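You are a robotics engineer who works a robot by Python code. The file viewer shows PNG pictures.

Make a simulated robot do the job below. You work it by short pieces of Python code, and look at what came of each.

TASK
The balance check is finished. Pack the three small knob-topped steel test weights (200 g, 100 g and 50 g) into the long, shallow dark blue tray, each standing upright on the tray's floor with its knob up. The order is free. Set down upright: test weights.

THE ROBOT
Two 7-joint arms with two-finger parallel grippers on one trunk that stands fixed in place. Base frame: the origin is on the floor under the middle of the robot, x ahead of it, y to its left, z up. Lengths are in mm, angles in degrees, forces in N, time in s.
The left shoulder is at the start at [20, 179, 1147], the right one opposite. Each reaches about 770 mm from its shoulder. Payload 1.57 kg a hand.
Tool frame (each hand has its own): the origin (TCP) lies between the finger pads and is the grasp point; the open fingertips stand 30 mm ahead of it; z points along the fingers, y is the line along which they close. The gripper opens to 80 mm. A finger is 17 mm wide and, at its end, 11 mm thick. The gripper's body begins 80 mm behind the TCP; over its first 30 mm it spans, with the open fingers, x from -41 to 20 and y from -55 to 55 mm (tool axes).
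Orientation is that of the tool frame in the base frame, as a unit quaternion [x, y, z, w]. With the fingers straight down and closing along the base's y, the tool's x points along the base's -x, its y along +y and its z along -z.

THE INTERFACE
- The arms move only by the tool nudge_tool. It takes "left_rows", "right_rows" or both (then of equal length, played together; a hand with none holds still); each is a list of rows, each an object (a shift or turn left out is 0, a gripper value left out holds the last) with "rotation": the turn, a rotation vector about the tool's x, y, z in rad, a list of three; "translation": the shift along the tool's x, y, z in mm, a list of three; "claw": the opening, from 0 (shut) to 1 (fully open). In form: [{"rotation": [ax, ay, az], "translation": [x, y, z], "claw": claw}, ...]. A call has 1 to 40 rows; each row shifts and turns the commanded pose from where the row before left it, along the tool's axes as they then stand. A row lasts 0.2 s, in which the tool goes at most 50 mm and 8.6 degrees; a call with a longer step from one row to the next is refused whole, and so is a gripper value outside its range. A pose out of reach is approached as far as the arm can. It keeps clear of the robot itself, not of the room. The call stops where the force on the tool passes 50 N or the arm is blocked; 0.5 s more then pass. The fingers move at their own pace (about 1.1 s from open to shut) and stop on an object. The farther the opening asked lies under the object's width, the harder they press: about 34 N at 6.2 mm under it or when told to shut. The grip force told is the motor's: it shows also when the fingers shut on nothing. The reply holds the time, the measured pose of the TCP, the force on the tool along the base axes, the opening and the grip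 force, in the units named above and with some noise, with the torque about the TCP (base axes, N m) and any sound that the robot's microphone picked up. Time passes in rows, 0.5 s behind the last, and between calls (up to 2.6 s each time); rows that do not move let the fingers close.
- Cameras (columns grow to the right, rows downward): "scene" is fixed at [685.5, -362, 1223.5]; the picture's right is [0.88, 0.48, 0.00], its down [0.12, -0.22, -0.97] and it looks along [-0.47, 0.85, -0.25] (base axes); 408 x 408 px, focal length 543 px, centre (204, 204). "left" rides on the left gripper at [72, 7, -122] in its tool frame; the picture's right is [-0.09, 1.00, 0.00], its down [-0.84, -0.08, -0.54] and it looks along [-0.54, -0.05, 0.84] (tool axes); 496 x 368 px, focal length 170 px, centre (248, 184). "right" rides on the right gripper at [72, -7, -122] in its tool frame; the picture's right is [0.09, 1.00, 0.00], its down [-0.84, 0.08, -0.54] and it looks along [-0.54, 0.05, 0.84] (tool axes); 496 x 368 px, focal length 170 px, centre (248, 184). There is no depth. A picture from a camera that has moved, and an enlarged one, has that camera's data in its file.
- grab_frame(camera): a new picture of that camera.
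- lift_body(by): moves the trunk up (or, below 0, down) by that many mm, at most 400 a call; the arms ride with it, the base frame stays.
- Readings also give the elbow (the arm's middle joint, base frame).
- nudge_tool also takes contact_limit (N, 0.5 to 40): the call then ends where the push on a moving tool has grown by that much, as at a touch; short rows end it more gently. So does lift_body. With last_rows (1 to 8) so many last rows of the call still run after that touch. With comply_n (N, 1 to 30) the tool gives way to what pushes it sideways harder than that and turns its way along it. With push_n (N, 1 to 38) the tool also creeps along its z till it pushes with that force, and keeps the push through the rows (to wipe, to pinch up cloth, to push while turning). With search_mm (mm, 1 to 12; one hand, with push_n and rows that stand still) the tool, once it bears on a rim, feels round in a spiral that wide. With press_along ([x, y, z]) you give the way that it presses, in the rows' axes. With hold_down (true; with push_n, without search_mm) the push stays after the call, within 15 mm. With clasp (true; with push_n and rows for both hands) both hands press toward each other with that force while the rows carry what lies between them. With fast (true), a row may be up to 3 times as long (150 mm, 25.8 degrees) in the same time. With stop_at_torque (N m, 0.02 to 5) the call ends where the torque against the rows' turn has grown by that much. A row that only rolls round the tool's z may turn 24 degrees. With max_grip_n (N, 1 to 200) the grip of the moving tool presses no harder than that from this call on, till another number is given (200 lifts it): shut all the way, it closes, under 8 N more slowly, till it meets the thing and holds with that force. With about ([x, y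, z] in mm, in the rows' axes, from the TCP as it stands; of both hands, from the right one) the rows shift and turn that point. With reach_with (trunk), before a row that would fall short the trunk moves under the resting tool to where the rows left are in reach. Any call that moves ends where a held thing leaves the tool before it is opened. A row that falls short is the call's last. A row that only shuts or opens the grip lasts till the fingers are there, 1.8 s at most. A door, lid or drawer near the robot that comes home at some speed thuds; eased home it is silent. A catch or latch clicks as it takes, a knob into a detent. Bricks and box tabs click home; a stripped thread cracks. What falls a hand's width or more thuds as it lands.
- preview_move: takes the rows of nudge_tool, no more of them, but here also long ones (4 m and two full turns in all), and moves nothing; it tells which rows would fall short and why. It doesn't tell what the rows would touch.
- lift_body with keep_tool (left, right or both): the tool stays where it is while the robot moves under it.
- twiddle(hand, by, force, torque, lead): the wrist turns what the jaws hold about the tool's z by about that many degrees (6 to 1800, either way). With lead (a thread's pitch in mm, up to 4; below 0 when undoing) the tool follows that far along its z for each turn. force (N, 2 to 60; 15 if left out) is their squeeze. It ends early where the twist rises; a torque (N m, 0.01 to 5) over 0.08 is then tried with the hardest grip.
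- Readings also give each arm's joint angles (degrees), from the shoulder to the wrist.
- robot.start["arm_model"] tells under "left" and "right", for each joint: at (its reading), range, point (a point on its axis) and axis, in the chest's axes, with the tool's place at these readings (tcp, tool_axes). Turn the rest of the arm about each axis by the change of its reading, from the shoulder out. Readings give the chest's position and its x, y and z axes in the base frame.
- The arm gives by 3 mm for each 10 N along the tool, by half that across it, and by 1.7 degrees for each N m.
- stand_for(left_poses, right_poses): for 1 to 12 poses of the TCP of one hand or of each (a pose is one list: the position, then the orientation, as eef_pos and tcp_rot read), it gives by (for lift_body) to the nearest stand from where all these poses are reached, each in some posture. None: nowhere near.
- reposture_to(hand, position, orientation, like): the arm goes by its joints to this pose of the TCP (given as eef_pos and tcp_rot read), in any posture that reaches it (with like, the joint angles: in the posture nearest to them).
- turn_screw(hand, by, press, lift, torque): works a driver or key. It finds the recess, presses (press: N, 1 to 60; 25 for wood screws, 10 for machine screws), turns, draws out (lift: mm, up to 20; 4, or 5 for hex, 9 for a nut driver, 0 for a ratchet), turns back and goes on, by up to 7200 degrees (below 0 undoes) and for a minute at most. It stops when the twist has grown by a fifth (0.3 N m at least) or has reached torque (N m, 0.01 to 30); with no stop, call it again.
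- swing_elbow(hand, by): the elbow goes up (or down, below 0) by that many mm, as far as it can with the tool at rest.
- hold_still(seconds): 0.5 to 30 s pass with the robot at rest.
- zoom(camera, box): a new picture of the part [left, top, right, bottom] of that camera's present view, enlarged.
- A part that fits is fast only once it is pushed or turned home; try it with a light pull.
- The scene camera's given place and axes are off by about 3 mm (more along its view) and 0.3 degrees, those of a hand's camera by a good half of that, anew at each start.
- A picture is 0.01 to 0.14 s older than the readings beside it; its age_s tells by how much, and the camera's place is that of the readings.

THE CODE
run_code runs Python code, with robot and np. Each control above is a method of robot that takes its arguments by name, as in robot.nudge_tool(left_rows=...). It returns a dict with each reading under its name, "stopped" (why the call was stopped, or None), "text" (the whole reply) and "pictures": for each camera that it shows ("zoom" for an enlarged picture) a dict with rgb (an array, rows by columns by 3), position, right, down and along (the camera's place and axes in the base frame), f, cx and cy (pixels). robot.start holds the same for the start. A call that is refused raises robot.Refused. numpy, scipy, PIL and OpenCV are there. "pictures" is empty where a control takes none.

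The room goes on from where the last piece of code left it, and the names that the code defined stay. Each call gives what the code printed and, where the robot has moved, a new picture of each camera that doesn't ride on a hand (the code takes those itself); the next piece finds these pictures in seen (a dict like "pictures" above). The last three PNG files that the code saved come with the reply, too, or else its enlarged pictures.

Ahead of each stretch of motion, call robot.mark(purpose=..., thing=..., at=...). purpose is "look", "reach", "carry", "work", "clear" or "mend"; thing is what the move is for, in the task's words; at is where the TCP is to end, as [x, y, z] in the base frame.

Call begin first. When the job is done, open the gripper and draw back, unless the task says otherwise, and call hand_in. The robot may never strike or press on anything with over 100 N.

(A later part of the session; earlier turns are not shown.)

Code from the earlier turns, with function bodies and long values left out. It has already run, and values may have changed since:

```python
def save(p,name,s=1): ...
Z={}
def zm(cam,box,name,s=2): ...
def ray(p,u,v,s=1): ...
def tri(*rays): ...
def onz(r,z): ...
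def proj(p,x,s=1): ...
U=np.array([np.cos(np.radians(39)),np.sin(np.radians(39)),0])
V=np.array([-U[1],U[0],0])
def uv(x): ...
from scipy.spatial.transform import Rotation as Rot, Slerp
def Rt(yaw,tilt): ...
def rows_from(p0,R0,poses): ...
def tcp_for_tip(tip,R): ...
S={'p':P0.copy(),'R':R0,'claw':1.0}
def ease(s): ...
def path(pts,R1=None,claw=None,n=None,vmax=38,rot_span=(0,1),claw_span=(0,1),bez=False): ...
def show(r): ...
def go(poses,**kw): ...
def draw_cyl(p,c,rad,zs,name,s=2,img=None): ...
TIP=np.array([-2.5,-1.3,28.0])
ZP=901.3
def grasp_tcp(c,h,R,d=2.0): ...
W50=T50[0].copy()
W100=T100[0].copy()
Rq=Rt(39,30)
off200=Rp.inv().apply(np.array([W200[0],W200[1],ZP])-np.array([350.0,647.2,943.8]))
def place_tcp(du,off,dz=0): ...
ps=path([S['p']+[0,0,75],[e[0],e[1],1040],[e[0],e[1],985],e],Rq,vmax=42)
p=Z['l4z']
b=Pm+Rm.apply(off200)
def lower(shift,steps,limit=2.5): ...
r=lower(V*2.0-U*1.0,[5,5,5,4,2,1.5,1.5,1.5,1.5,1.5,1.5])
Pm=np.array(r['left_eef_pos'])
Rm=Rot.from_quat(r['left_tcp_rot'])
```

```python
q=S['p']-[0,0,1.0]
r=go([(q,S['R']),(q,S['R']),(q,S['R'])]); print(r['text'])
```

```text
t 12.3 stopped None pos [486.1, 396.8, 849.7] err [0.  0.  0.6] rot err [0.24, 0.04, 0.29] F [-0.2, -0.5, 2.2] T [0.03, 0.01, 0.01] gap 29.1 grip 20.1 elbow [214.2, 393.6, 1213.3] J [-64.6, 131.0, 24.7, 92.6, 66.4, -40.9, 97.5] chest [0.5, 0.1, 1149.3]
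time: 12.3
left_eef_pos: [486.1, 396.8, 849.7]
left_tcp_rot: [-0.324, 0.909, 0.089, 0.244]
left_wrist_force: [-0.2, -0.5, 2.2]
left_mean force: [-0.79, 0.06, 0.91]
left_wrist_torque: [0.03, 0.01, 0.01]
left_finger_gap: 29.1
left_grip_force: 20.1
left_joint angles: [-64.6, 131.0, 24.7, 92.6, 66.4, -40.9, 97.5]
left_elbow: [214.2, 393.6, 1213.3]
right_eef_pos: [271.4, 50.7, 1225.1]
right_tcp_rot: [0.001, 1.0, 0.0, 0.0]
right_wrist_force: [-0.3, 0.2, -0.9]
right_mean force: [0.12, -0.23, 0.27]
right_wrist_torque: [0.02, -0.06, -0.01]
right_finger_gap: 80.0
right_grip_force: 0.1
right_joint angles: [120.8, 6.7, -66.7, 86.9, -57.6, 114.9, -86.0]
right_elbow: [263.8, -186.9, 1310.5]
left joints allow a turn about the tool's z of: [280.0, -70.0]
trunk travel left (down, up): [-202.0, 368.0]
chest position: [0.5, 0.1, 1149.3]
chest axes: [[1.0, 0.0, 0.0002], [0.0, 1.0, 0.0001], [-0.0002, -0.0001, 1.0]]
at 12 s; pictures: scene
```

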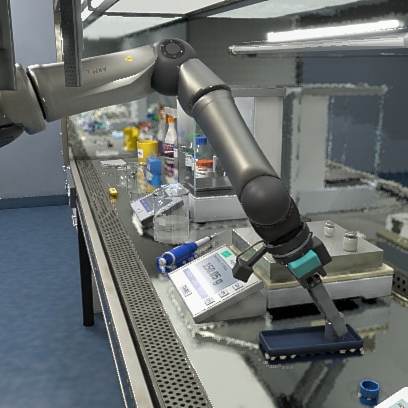

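```python
ZF=807.3
robot.mark(purpose='clear',thing='200 g test weight',at=(S['p']+[0,0,45]).tolist())
r=go([(S['p'],S['R'],44/80)])
g100=grasp_tcp(W100,16.5,Rq)
pre=g100+[0,0,36]-U*8
p0=S['p']
ps=path([p0+[0,0,90]-U*15,p0+[0,0,175]-U*5,pre+[0,0,35]-V*25,pre],vmax=42)
for q in ps: print(uv(q[0]+q[1].apply(TIP)))
print(robot.preview_move(left_rows=rows_from(S['p'],S['R'],ps))['text'])
zm('left',[203,120,293,187],'l6z');zm('scene',[308,295,376,363],'s6z')
```

```text
t 13.7 stopped None pos [486.1, 396.8, 849.7] err [0.  0.  0.6] rot err [0.1, 0.02, 0.33] F [0.3, 0.5, 0.0] T [0.01, 0.05, 0.02] gap 44.3 grip 0.1 elbow [209.6, 390.3, 1209.8] J [-64.5, 131.0, 24.7, 92.7, 66.4, -40.9, 97.4] chest [0.7, 0.2, 1149.3]
[642.5   1.2 833.6]
[639.9   1.4 854.1]
[638.4   3.  884.5]
[641.6   9.8 920.6]
[653.7  27.7 954.2]
[673.2  56.7 973.3]
[692.6  87.9 976.5]
[706.7 113.9 969.8]
[713.1 130.5 959.4]
[713.9 135.5 953.8]
every row is in reach
l6z {'position': array([386.3, 324.4, 919.8]), 'right': array([-0.6,  0.8,  0. ]), 'down': array([0.4, 0.2, 0.9]), 'along': array([ 0.7,  0.5, -0.5]), 'f': 931.1, 'cx': 248.0, 'cy': 351.5, 'age_s': 0.049, 'rgb': (368, 496, 3)}
s6z {'position': array([ 685.5, -362. , 1223.5]), 'right': array([0.9, 0.5, 0. ]), 'down': array([ 0.1, -0.2, -1. ]), 'along': array([-0.5,  0.8, -0.3]), 'f': 3255.5, 'cx': -624.0, 'cy': -546.0, 'age_s': 0.083, 'rgb': (408, 408, 3)}
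at 14 s; pictures: scene, l6z.png, s6z.png
```

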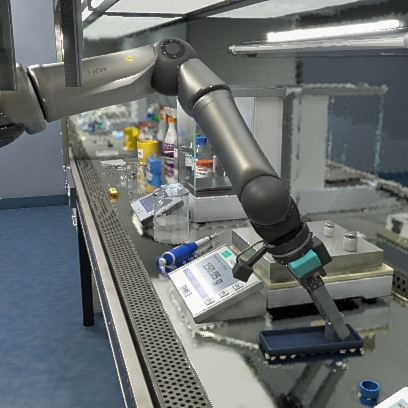

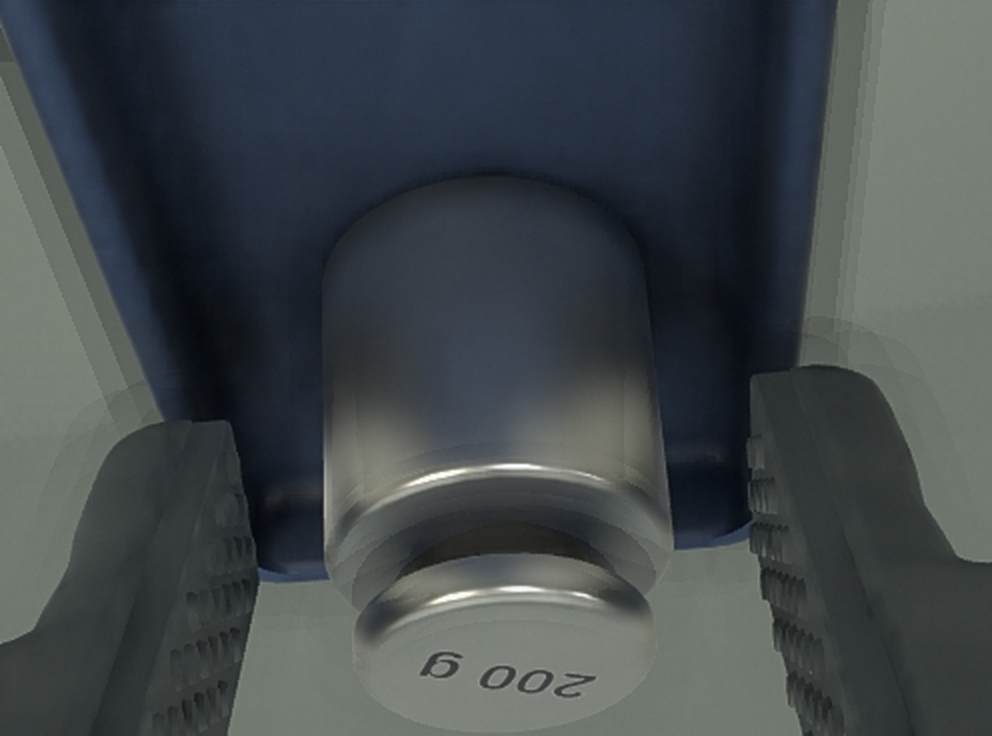

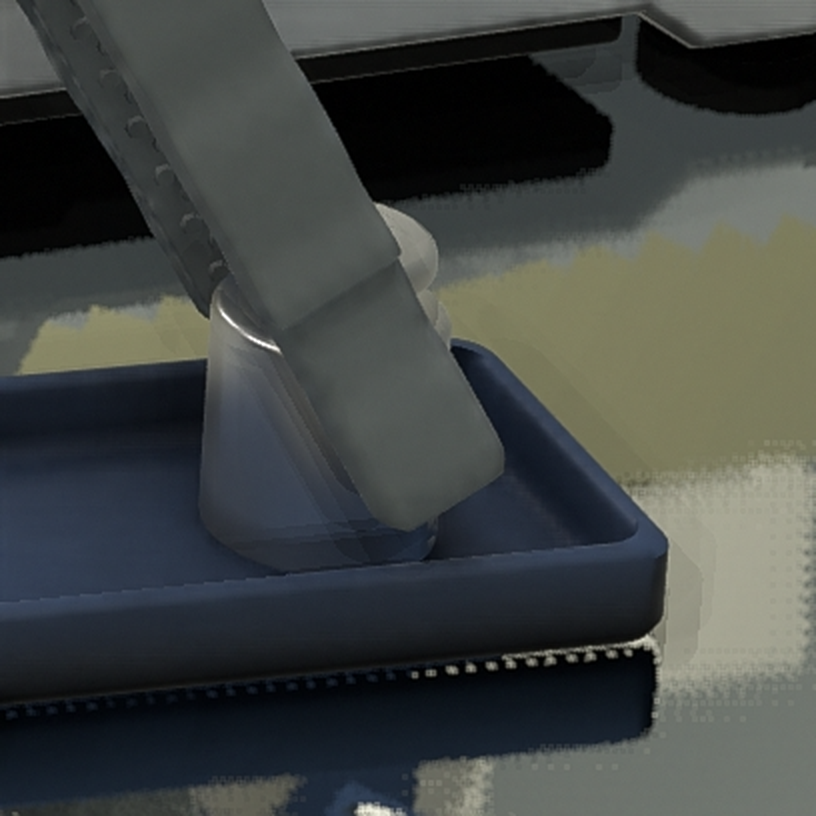

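```python
robot.mark(purpose='reach',thing='100 g test weight',at=g100.tolist())
r=go(ps)
p=robot.grab_frame(camera='left')['pictures']['left']; save(p,'l7.png',2)
c=proj(p,[W100[0],W100[1],ZP+16]); print(c)
pz=zm('left',[int(c[0]-42),int(c[1]-31),int(c[0]+42),int(c[1]+31)],'l7z')
ps_=zm('scene',[305,195,373,263],'s7z')
draw_cyl(pz,W100,[12.3,12.3,10.2],[ZP,ZP+24,ZP+30.5],'o1.png'); draw_cyl(ps_,W100,[12.3,12.3,10.2],[ZP,ZP+24,ZP+30.5],'o2.png'); save(p,'l7.png',2)
```

```text
t 16.2 stopped None pos [454.5, 546.4, 977.4] err [-1.6  1.   0.6] rot err [0.05, -0.0, 0.1] F [-0.2, 0.0, -0.1] T [-0.01, -0.01, 0.0] gap 44.3 grip 0.2 elbow [114.6, 446.3, 1226.1] J [-37.8, 112.0, 19.2, 80.8, 88.2, -51.1, 48.5] chest [0.7, 0.2, 1149.3]
[244.4 142.5]
l7z {'position': array([ 354.8,  473.8, 1045.1]), 'right': array([-0.6,  0.8,  0. ]), 'down': array([0.4, 0.2, 0.9]), 'along': array([ 0.7,  0.5, -0.5]), 'f': 1001.0, 'cx': 271.6, 'cy': 432.0, 'age_s': 0.02, 'rgb': (368, 496, 3)}
s7z {'position': array([ 685.5, -362. , 1223.5]), 'right': array([0.9, 0.5, 0. ]), 'down': array([ 0.1, -0.2, -1. ]), 'along': array([-0.5,  0.8, -0.3]), 'f': 3255.5, 'cx': -606.0, 'cy': 54.0, 'age_s': 0.054, 'rgb': (408, 408, 3)}
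at 16 s; pictures: scene, o1.png, o2.png, l7.png
```

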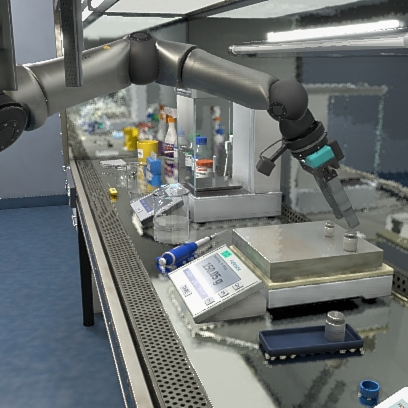

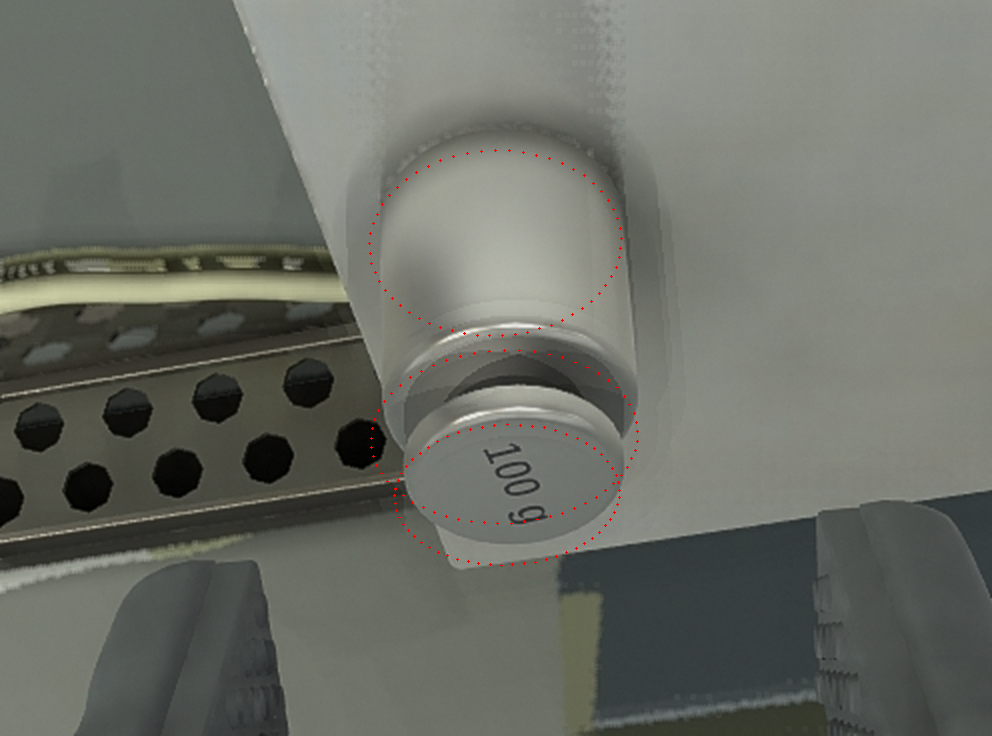

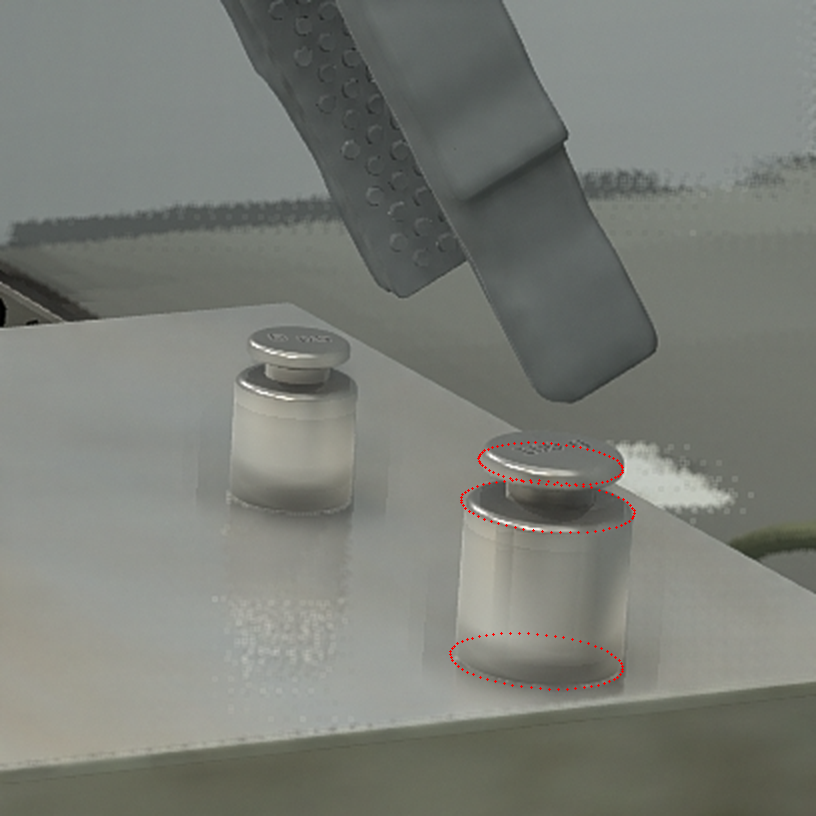

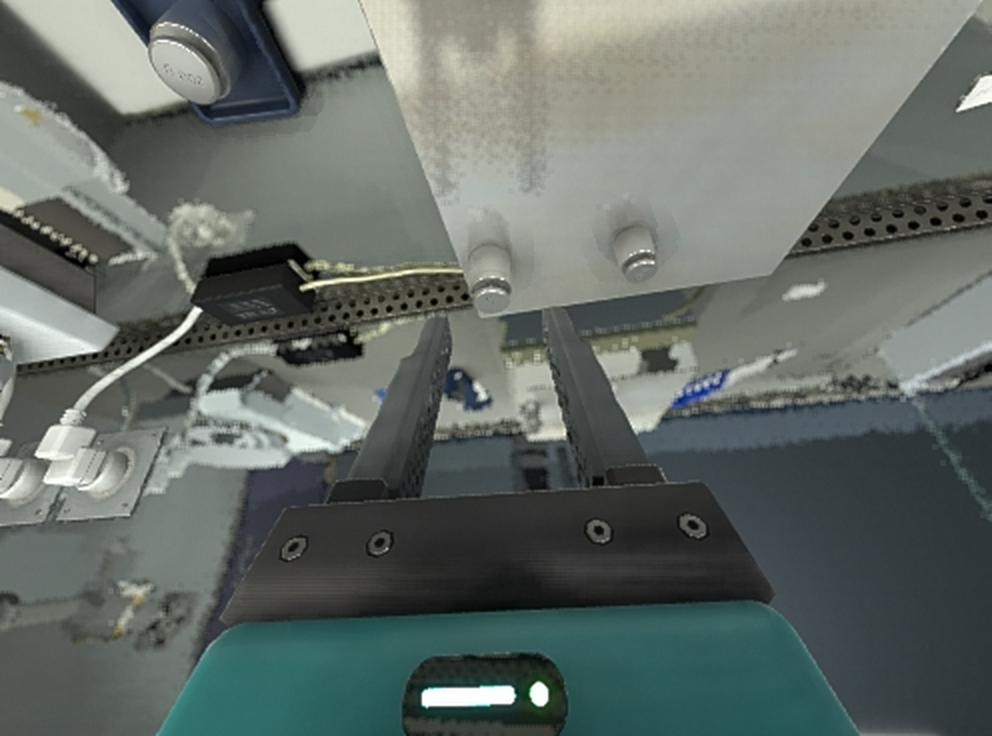

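```python
print(tri(ray(Z['s7z'],553,447,2),ray(Z['l7z'],514,484,2)))
bias=np.array([-0.8,0.8,0.4])
r=go(path([g100-bias+[0,0,14],g100-bias],n=5))
print('tip',uv(np.array(r['left_eef_pos'])+Rq.apply(TIP)),uv(W100))
zm('left',[203,120,293,187],'l8z');zm('scene',[315,200,383,268],'s8z')
```

```text
(array([473.4, 558.7, 932.7]), [1.7, 1.7])
t 17.5 stopped None pos [461.8, 548.9, 939.7] err [-1.4 -0.7 -0.7] rot err [0.05, -0.0, 0.1] F [-0.1, 0.0, 0.7] T [-0.03, -0.03, 0.0] gap 44.3 grip 0.0 elbow [130.6, 443.4, 1217.0] J [-46.6, 113.8, 20.4, 77.7, 89.2, -44.5, 49.8] chest [0.7, 0.2, 1149.3]
tip [720.5 134.7 916.7] [719.9 135.5 933.7]
l8z {'position': array([ 363.5,  477.2, 1008.9]), 'right': array([-0.6,  0.8,  0. ]), 'down': array([0.4, 0.2, 0.9]), 'along': array([ 0.7,  0.5, -0.5]), 'f': 931.1, 'cx': 248.0, 'cy': 351.5, 'age_s': 0.052, 'rgb': (368, 496, 3)}
s8z {'position': array([ 685.5, -362. , 1223.5]), 'right': array([0.9, 0.5, 0. ]), 'down': array([ 0.1, -0.2, -1. ]), 'along': array([-0.5,  0.8, -0.3]), 'f': 3255.5, 'cx': -666.0, 'cy': 24.0, 'age_s': 0.086, 'rgb': (408, 408, 3)}
at 17 s; pictures: scene, l8z.png, s8z.png
```

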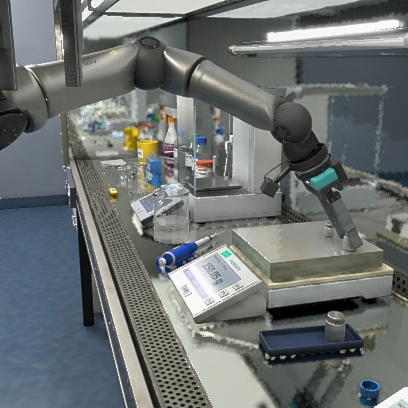

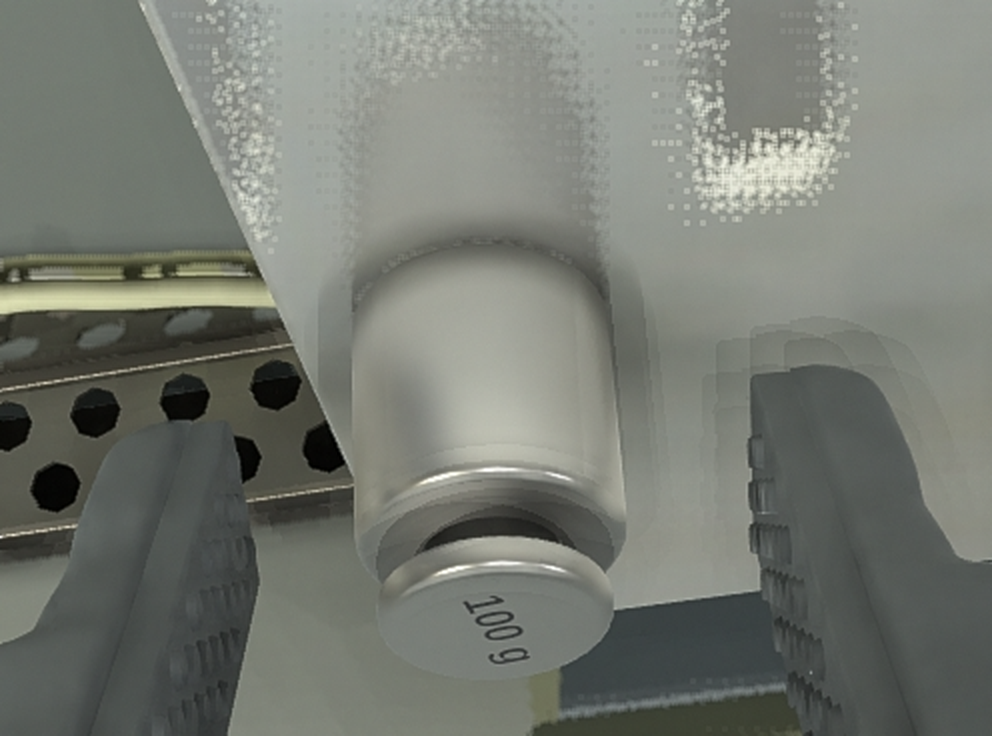

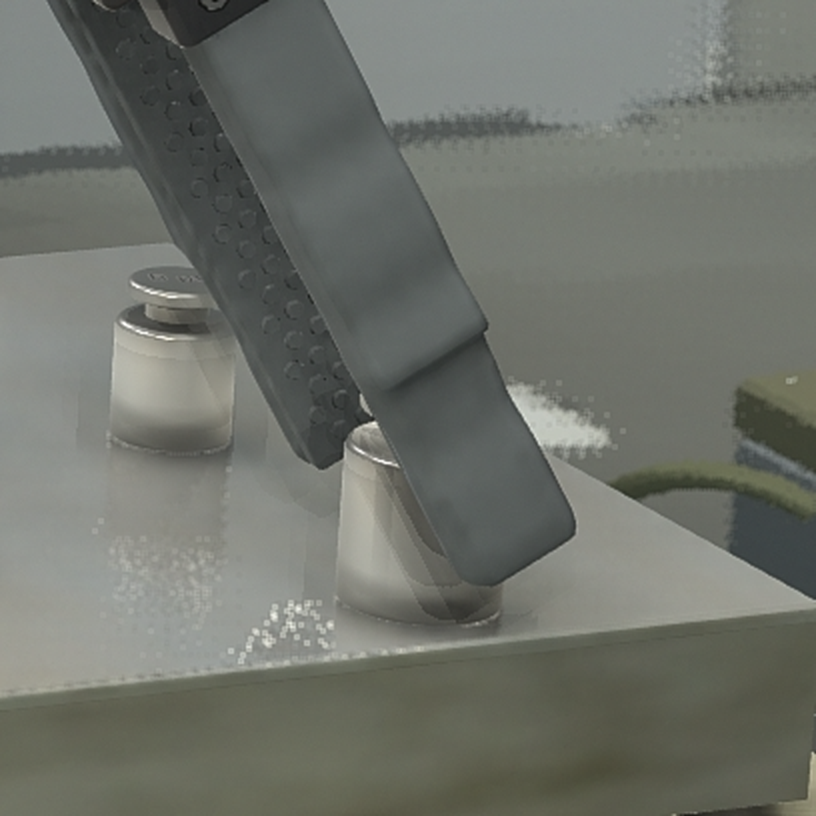

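```python
r=go([(S['p'],S['R'],0.0)],max_grip_n=22)
C100=S['p'].copy()
assert 21<r['left_finger_gap']<26
def place_cmd(C,W,u,v=1.3):
    d=U*u+V*v-np.array([W[0],W[1],0]); return C+d+[0,0,ZF-ZP]
pl100=place_cmd(C100,W100,598.5)
e=pl100+[0,0,20]
ps=path([S['p']+[0,0,60],[e[0],e[1],1015],[e[0],e[1],970],e],vmax=42)
for q in ps: print(uv(q[0]-C100+[W100[0],W100[1],ZP]))
t=robot.preview_move(left_rows=rows_from(S['p'],S['R'],ps+[(pl100-[0,0,4],Rq)]))['text'];print(t)
assert 'every row' in t
robot.mark(purpose='carry',thing='100 g test weight',at=pl100.tolist())
r=go(ps)
pz=zm('left',[188,70,308,190],'l9z'); ps_=zm('scene',[250,262,374,386],'s9z')
b=np.array(r['left_eef_pos'])-C100+[W100[0],W100[1],ZP]; print(uv(b))
draw_cyl(pz,b,[12.3,12.3],[b[2],ZF],'o1.png');draw_cyl(ps_,b,[12.3,12.3],[b[2],ZF],'o2.png');zm('left',[203,120,293,187],'l9y')
```

```text
t 18.7 stopped None pos [462.0, 548.9, 939.8] err [-1.2 -0.7 -0.6] rot err [0.05, -0.0, 0.1] F [-0.6, 1.6, -0.9] T [0.0, 0.04, -0.02] gap 22.9 grip 19.8 elbow [130.6, 443.4, 1217.0] J [-46.6, 113.8, 20.4, 77.7, 89.2, -44.4, 49.8] chest [0.7, 0.2, 1149.3]
[719.3 134.9 908. ]
[712.8 127.7 923.6]
[697.1 110.4 938.5]
[675.   85.9 948.1]
[649.4  57.6 950.1]
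[623.9  29.4 940.1]
[606.1   9.7 913.4]
[599.9   2.8 880.4]
[598.6   1.4 852.7]
[598.5   1.3 834.1]
[598.5   1.3 827.3]
every row is in reach
t 21.4 stopped None pos [451.9, 369.0, 865.8] err [-1.4  0.  -0.6] rot err [-0.08, -0.05, 0.17] F [0.4, -0.3, -1.1] T [-0.03, -0.02, 0.0] gap 22.9 grip 19.5 elbow [193.5, 402.0, 1224.5] J [-57.9, 128.2, 22.9, 105.3, 60.7, -47.2, 105.0] chest [0.7, 0.2, 1149.3]
l9z {'position': array([353.5, 296.4, 935.5]), 'right': array([-0.6,  0.8,  0. ]), 'down': array([0.4, 0.2, 0.9]), 'along': array([ 0.7,  0.5, -0.5]), 'f': 519.9, 'cx': 248.0, 'cy': 349.6, 'age_s': 0.048, 'rgb': (368, 496, 3)}
s9z {'position': array([ 685.5, -362. , 1223.5]), 'right': array([0.9, 0.5, 0. ]), 'down': array([ 0.1, -0.2, -1. ]), 'along': array([-0.5,  0.8, -0.3]), 'f': 1785.3, 'cx': -151.4, 'cy': -190.8, 'age_s': 0.049, 'rgb': (408, 408, 3)}
[597.5   2.2 826.7]
l9y {'position': array([353.5, 296.4, 935.5]), 'right': array([-0.6,  0.8,  0. ]), 'down': array([0.4, 0.2, 0.9]), 'along': array([ 0.7,  0.5, -0.5]), 'f': 931.1, 'cx': 248.0, 'cy': 351.5, 'age_s': 0.048, 'rgb': (368, 496, 3)}
at 21 s; pictures: scene, o1.png, o2.png, l9y.png
```

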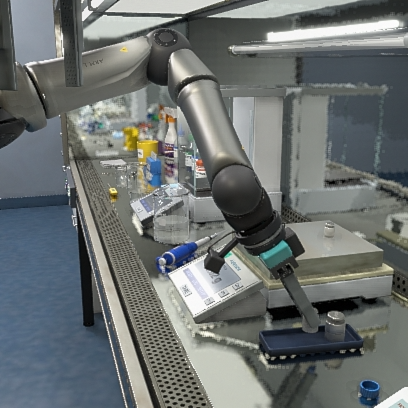

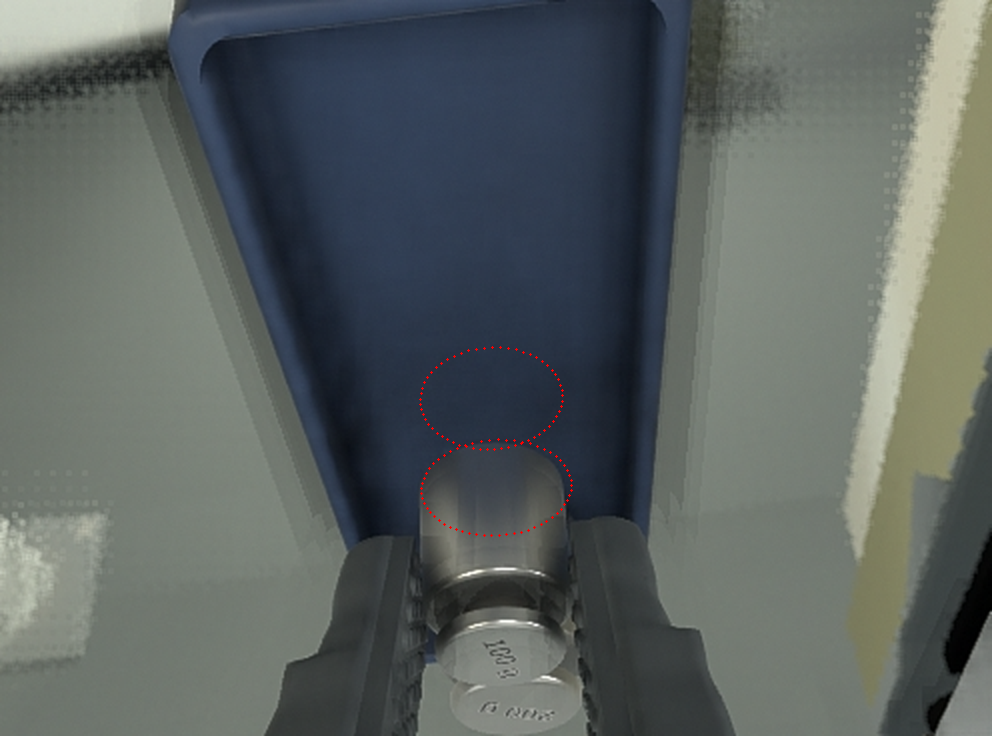

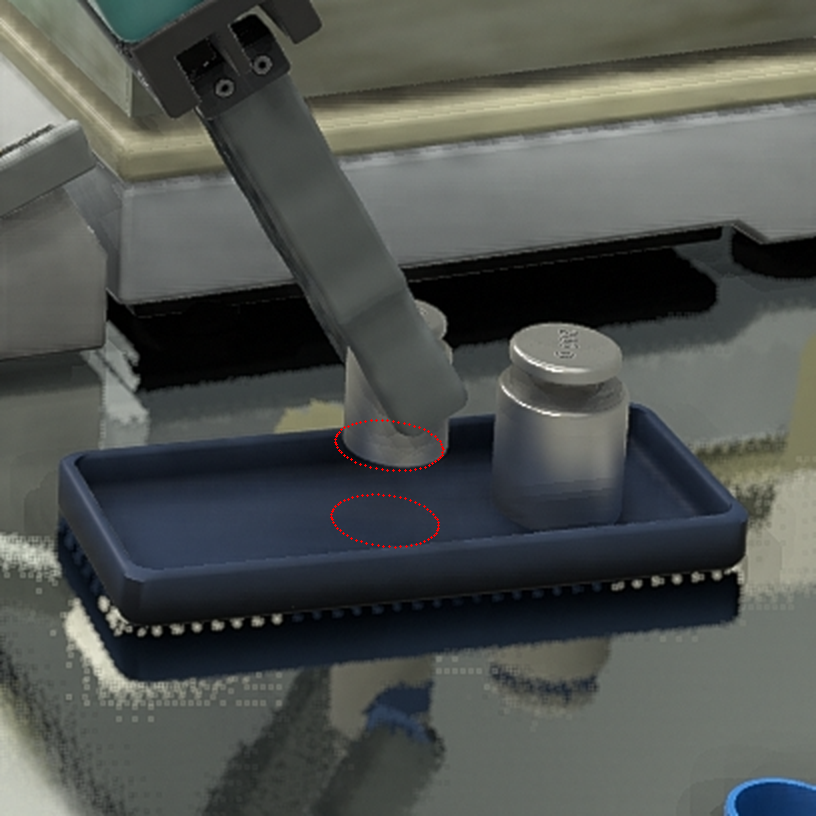

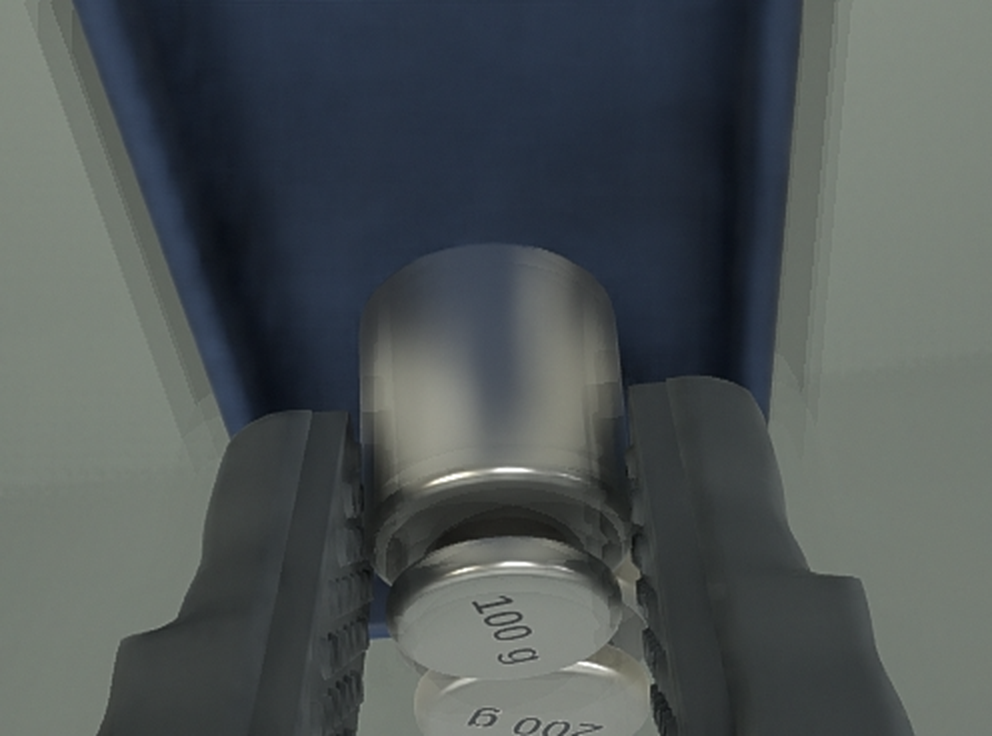

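```python
r=lower(np.zeros(3),[5,5,4.5,3,2,1.2,0,0],limit=5)
print(r.get('left_mean force'))
zm('left',[203,120,293,187],'l10z');zm('scene',[282,295,350,363],'s10z')
```

```text
t 23.1 stopped None pos [451.2, 368.5, 845.6] err [-2.1 -0.5 -0.1] rot err [0.09, -0.1, 0.09] F [-0.6, -0.3, 0.8] T [0.04, 0.01, 0.02] gap 22.9 grip 20.2 elbow [202.1, 398.4, 1216.5] J [-62.1, 129.0, 23.7, 103.9, 57.6, -45.9, 108.1] chest [0.6, 0.2, 1149.3]
['time: 23.1', 'left_eef_pos: [451.2, 368.5, 845.6]']
[-0.35, 0.49, 1.86]
l10z {'position': array([352.9, 296.4, 915.1]), 'right': array([-0.6,  0.8,  0. ]), 'down': array([0.4, 0.2, 0.9]), 'along': array([ 0.7,  0.5, -0.5]), 'f': 931.1, 'cx': 248.0, 'cy': 351.5, 'age_s': 0.03, 'rgb': (368, 496, 3)}
s10z {'position': array([ 685.5, -362. , 1223.5]), 'right': array([0.9, 0.5, 0. ]), 'down': array([ 0.1, -0.2, -1. ]), 'along': array([-0.5,  0.8, -0.3]), 'f': 3255.5, 'cx': -468.0, 'cy': -546.0, 'age_s': 0.064, 'rgb': (408, 408, 3)}
at 23 s; pictures: scene, l10z.png, s10z.png
```

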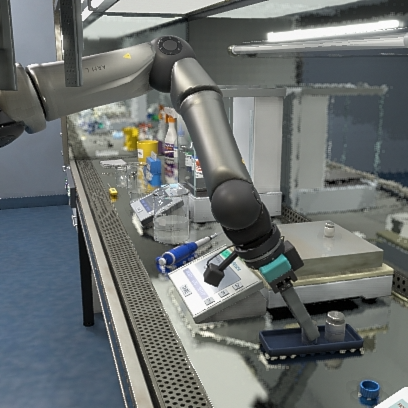

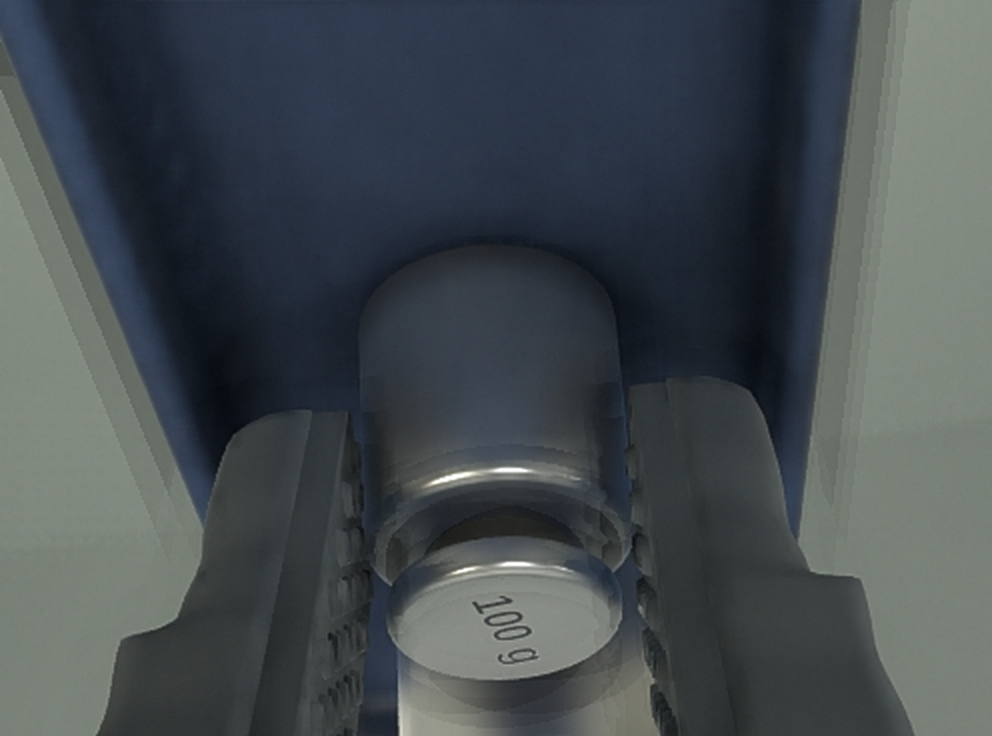

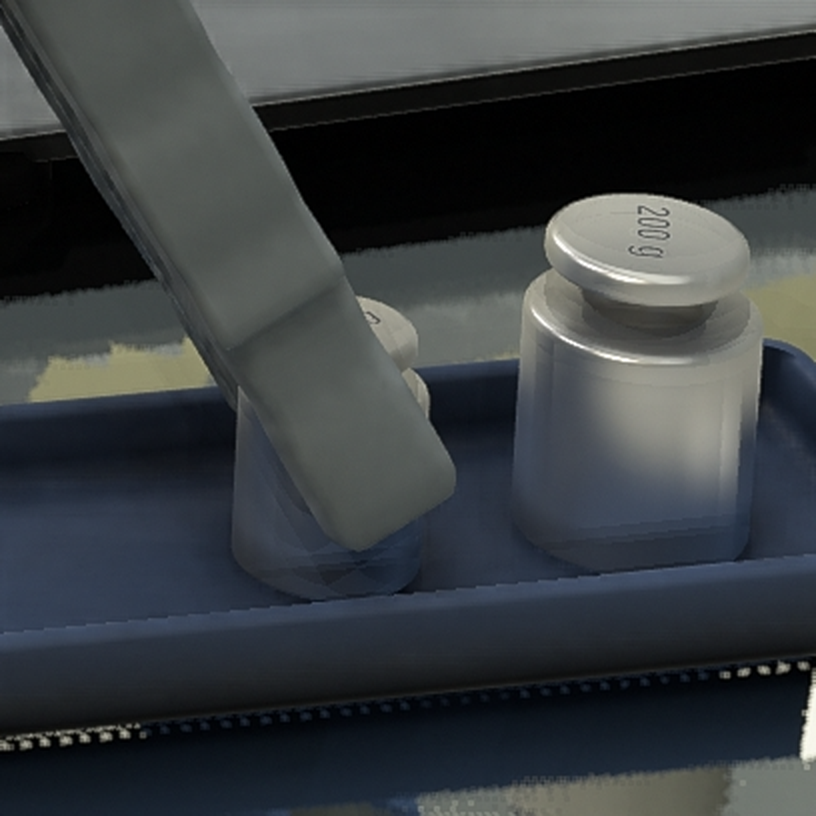

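```python
robot.mark(purpose='clear',thing='100 g test weight',at=(S['p']+[0,0,45]).tolist())
r=go([(S['p'],S['R'],33/80)])
assert r['stopped'] is None and np.linalg.norm(r['left_wrist_force'])<4
g50=grasp_tcp(W50,13.0,Rq,d=1.5)-np.array([-1.2,0,0])
pre=g50+[0,0,32]-U*8
p0=S['p']
ps=path([p0+[0,0,95]-U*18,p0+[0,0,185]-U*10,pre+[0,0,40]-V*30-U*15,pre],vmax=42,claw=38/80,claw_span=(0.35,1))
for q in ps: print(uv(q[0]+q[1].apply(TIP)),q[2])
t=robot.preview_move(left_rows=rows_from(S['p'],S['R'],ps))['text'];print(t)
assert 'every row' in t
robot.mark(purpose='reach',thing='50 g test weight',at=g50.tolist())
r=go(ps)
p=robot.grab_frame(camera='left')['pictures']['left']
c=proj(p,[W50[0],W50[1],ZP+13]); print(c)
pz=zm('left',[int(c[0]-42),int(c[1]-31),int(c[0]+42),int(c[1]+31)],'l11z')
ps_=zm('scene',[295,190,363,258],'s11z')
draw_cyl(pz,W50,[9.7,9.7,8],[ZP,ZP+19,ZP+24.5],'o1.png'); draw_cyl(ps_,W50,[9.7,9.7,8],[ZP,ZP+19,ZP+24.5],'o2.png'); zm('scene',[250,275,374,399],'s11t')
```

```text
t 23.7 stopped None pos [453.0, 369.0, 844.4] err [-0.3  0.  -1.3] rot err [0.09, -0.1, 0.09] F [-0.6, 0.2, 0.6] T [0.03, -0.02, 0.03] gap 32.9 grip 0.1 elbow [204.9, 396.0, 1217.3] J [-62.3, 129.0, 23.8, 103.8, 57.4, -45.9, 108.3] chest [0.7, 0.2, 1149.3]
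[599.5   0.2 828.6] None
[597.    0.3 845. ] None
[594.5   1.6 870.2] None
[594.8   7.1 901.8] None
[601.8  22.3 934.5] 0.475
[616.7  49.4 959.2] 0.475
[635.8  83.  972.1] 0.475
[655.5 117.5 976. ] 0.475
[673.6 149.6 973.8] 0.475
[688.9 177.2 967.5] 0.475
[700.4 198.1 959. ] 0.475
[707.1 210.6 950.5] 0.475
[709.1 214.4 946.3] 0.475
every row is in reach
t 26.7 stopped None pos [401.1, 603.3, 967.9] err [-1.6 -0.4 -1.4] rot err [0.14, -0.06, -0.16] F [0.2, -0.5, 0.1] T [0.04, -0.03, 0.05] gap 38.2 grip 0.0 elbow [61.3, 466.1, 1191.8] J [-17.1, 99.1, 6.4, 79.6, 83.2, -55.5, 36.3] chest [0.8, 0.2, 1149.3]
[245.8 144.1]
l11z {'position': array([ 301.9,  532.1, 1038.1]), 'right': array([-0.6,  0.8,  0. ]), 'down': array([0.4, 0.2, 0.9]), 'along': array([ 0.7,  0.5, -0.5]), 'f': 1001.0, 'cx': 265.7, 'cy': 420.2, 'age_s': 0.043, 'rgb': (368, 496, 3)}
s11z {'position': array([ 685.5, -362. , 1223.5]), 'right': array([0.9, 0.5, 0. ]), 'down': array([ 0.1, -0.2, -1. ]), 'along': array([-0.5,  0.8, -0.3]), 'f': 3255.5, 'cx': -546.0, 'cy': 84.0, 'age_s': 0.077, 'rgb': (408, 408, 3)}
s11t {'position': array([ 685.5, -362. , 1223.5]), 'right': array([0.9, 0.5, 0. ]), 'down': array([ 0.1, -0.2, -1. ]), 'along': array([-0.5,  0.8, -0.3]), 'f': 1785.3, 'cx': -151.4, 'cy': -233.6, 'age_s': 0.077, 'rgb': (408, 408, 3)}
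at 27 s; pictures: scene, o1.png, o2.png, s11t.png
```

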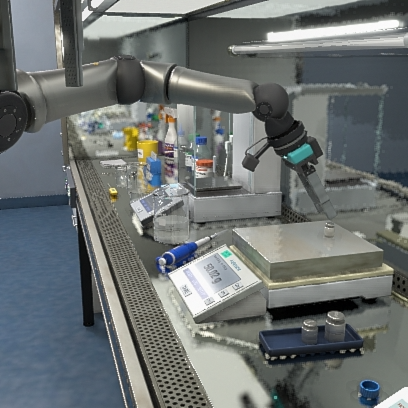

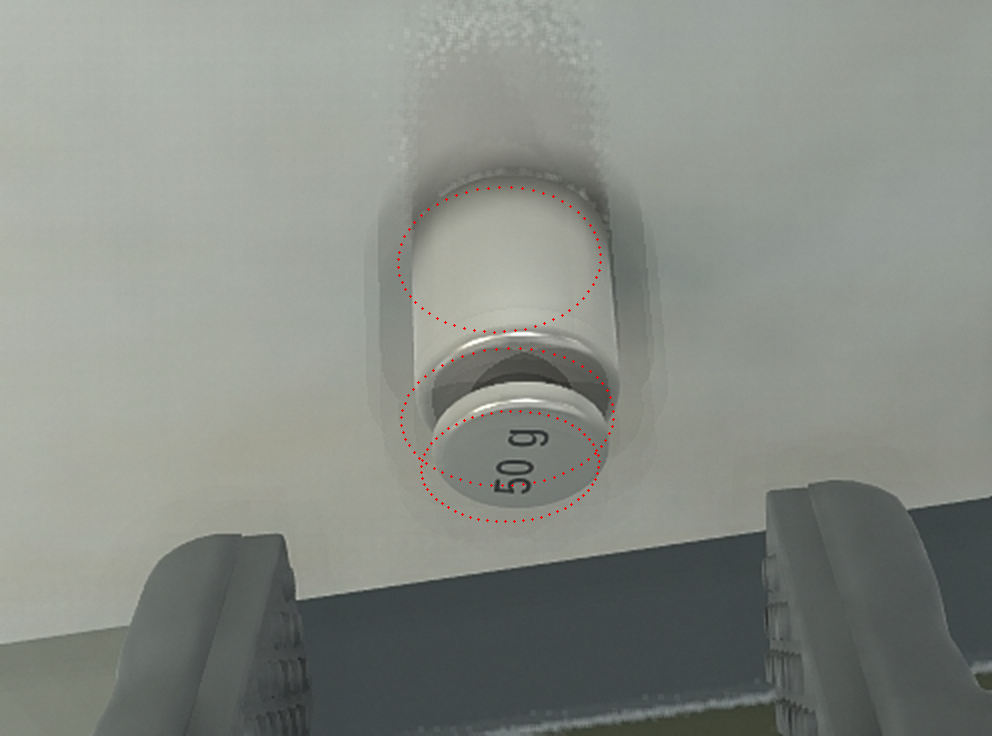

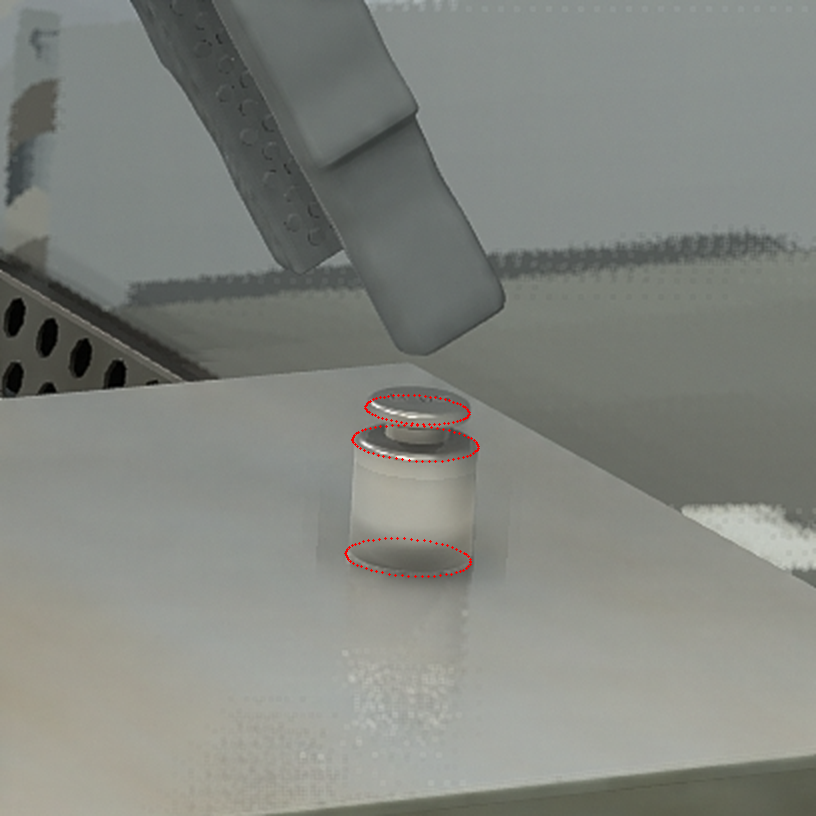

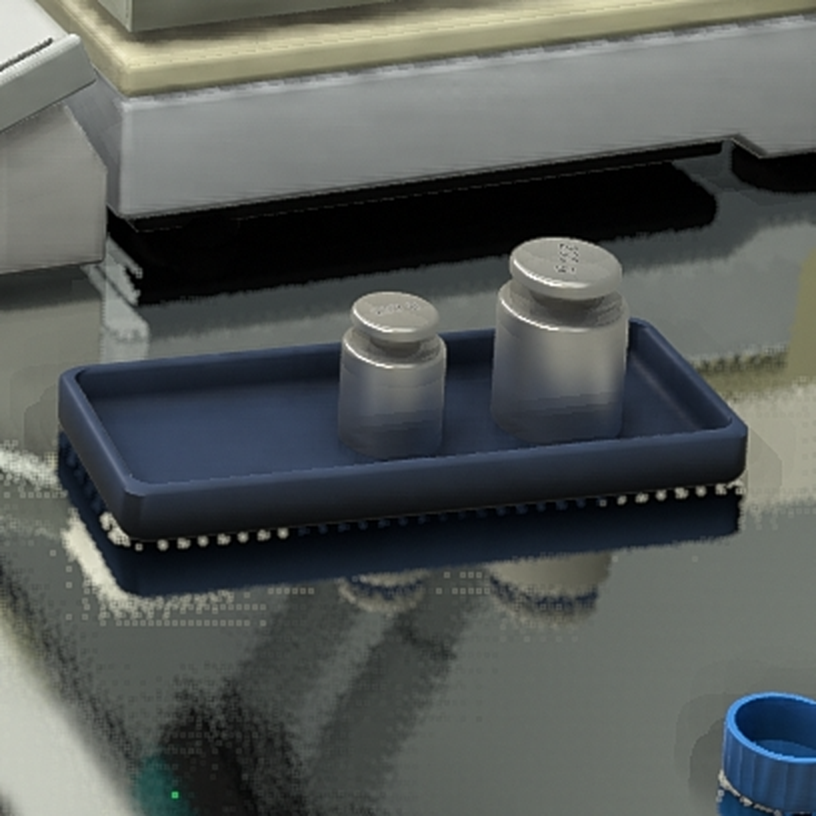

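```python
g=g50+V*0.4+[0,0,0.4]
r=go(path([g+[0,0,12],g],n=5))
print('tip',uv(np.array(r['left_eef_pos'])+Rq.apply(TIP)),uv(W50))
zm('left',[203,120,293,187],'l12z');zm('scene',[295,195,363,263],'s12z')
```

```text
t 27.9 stopped None pos [407.6, 608.1, 937.7] err [-1.1 -1.   0. ] rot err [0.05, -0.0, 0.1] F [0.4, -0.2, 0.8] T [0.02, 0.02, 0.05] gap 38.2 grip 0.1 elbow [79.3, 462.5, 1193.5] J [-30.3, 102.2, 10.0, 76.4, 87.4, -46.9, 36.9] chest [0.7, 0.2, 1149.3]
tip [715.6 214.8 914.7] [714.6 215.2 927.4]
l12z {'position': array([ 307.5,  537. , 1006.6]), 'right': array([-0.6,  0.8,  0. ]), 'down': array([0.4, 0.2, 0.9]), 'along': array([ 0.7,  0.5, -0.5]), 'f': 931.1, 'cx': 248.0, 'cy': 351.5, 'age_s': 0.025, 'rgb': (368, 496, 3)}
s12z {'position': array([ 685.5, -362. , 1223.5]), 'right': array([0.9, 0.5, 0. ]), 'down': array([ 0.1, -0.2, -1. ]), 'along': array([-0.5,  0.8, -0.3]), 'f': 3255.5, 'cx': -546.0, 'cy': 54.0, 'age_s': 0.059, 'rgb': (408, 408, 3)}
at 28 s; pictures: scene, l12z.png, s12z.png
```

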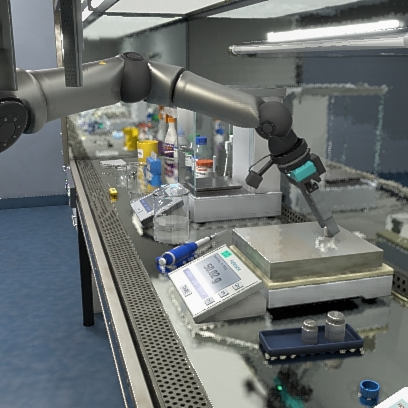

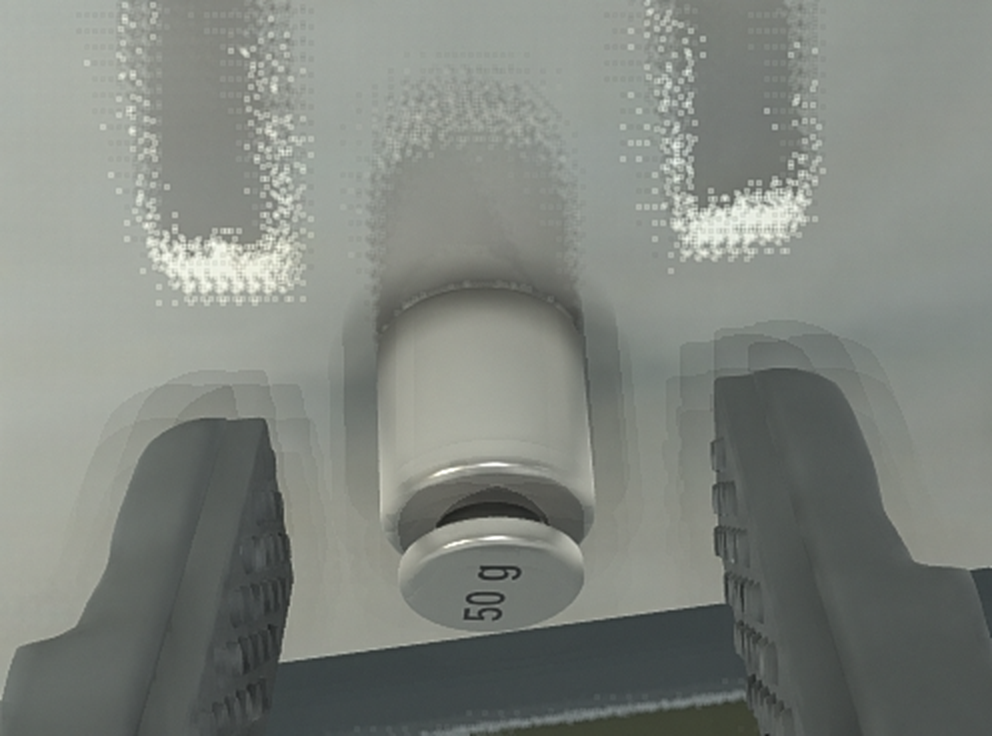

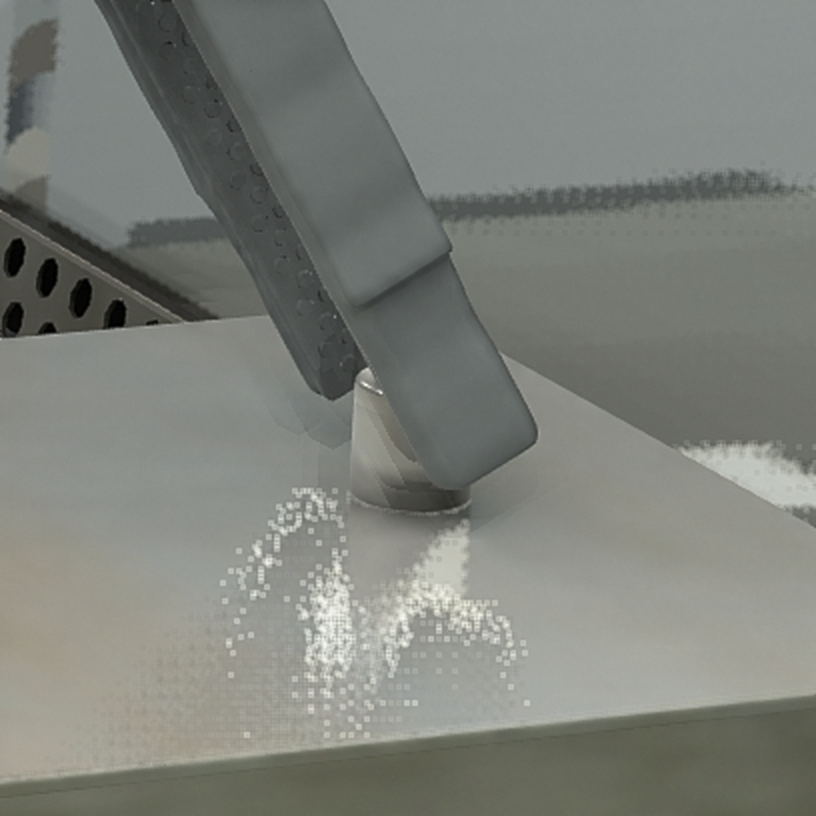

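```python
r=go([(S['p'],S['R'],0.0)],max_grip_n=22)
C50=S['p'].copy()
assert 16<r['left_finger_gap']<21
pl50=place_cmd(C50,W50+V*0.7,560.0,v=1.3)
e=pl50+[0,0,20]
ps=path([S['p']+[0,0,60],[e[0],e[1],1020],[e[0],e[1],975],e],vmax=42)
for q in ps: print(uv(q[0]-C50+[W50[0],W50[1],ZP]))
t=robot.preview_move(left_rows=rows_from(S['p'],S['R'],ps+[(pl50-[0,0,4],Rq)]))['text'];print(t)
assert 'every row' in t
robot.mark(purpose='carry',thing='50 g test weight',at=pl50.tolist())
r=go(ps)
pz=zm('left',[188,70,308,190],'l13z'); ps_=zm('scene',[250,262,374,386],'s13z')
b=np.array(r['left_eef_pos'])-C50+[W50[0],W50[1],ZP]; print(uv(b))
draw_cyl(pz,b,[9.7,9.7],[b[2],ZF],'o1.png');draw_cyl(ps_,b,[9.7,9.7],[b[2],ZF],'o2.png');zm('left',[203,120,293,187],'l13y')
```

```text
t 29.2 stopped None pos [407.6, 608.0, 937.8] err [-1.1 -1.1  0.1] rot err [0.05, -0.0, 0.1] F [0.2, 0.3, 0.3] T [0.02, 0.0, -0.06] gap 17.8 grip 19.8 elbow [79.3, 462.5, 1193.5] J [-30.3, 102.2, 9.9, 76.5, 87.3, -46.8, 36.9] chest [0.7, 0.2, 1149.3]
[714.2 214.6 906.6]
[709.3 207.8 919. ]
[697.9 192.  931.6]
[681.7 169.5 942. ]
[662.  142.1 949.6]
[640.  111.7 953.9]
[617.   79.7 953.6]
[594.4  48.3 946.5]
[575.1  21.5 928.7]
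[564.1   6.3 900.1]
[560.7   1.6 871. ]
[560.1   0.7 847.8]
[560.    0.6 832.7]
[560.    0.6 827.3]
every row is in reach
t 32.5 stopped None pos [422.9, 343.1, 863.9] err [-0.7 -1.9  0.2] rot err [0.07, -0.2, -0.2] F [-0.5, 0.0, -0.7] T [0.02, 0.01, 0.04] gap 17.8 grip 19.8 elbow [186.0, 407.9, 1226.8] J [-56.6, 126.8, 22.7, 114.5, 54.7, -52.4, 112.9] chest [0.7, 0.2, 1149.3]
l13z {'position': array([323.7, 272.6, 931.7]), 'right': array([-0.6,  0.8,  0. ]), 'down': array([0.4, 0.2, 0.9]), 'along': array([ 0.7,  0.5, -0.5]), 'f': 519.9, 'cx': 248.0, 'cy': 349.6, 'age_s': 0.037, 'rgb': (368, 496, 3)}
s13z {'position': array([ 685.5, -362. , 1223.5]), 'right': array([0.9, 0.5, 0. ]), 'down': array([ 0.1, -0.2, -1. ]), 'along': array([-0.5,  0.8, -0.3]), 'f': 1785.3, 'cx': -151.4, 'cy': -190.8, 'age_s': 0.071, 'rgb': (408, 408, 3)}
[558.3  -0.4 827.5]
l13y {'position': array([323.7, 272.6, 931.7]), 'right': array([-0.6,  0.8,  0. ]), 'down': array([0.4, 0.2, 0.9]), 'along': array([ 0.7,  0.5, -0.5]), 'f': 931.1, 'cx': 248.0, 'cy': 351.5, 'age_s': 0.037, 'rgb': (368, 496, 3)}
at 32 s; pictures: scene, o1.png, o2.png, l13y.png
```

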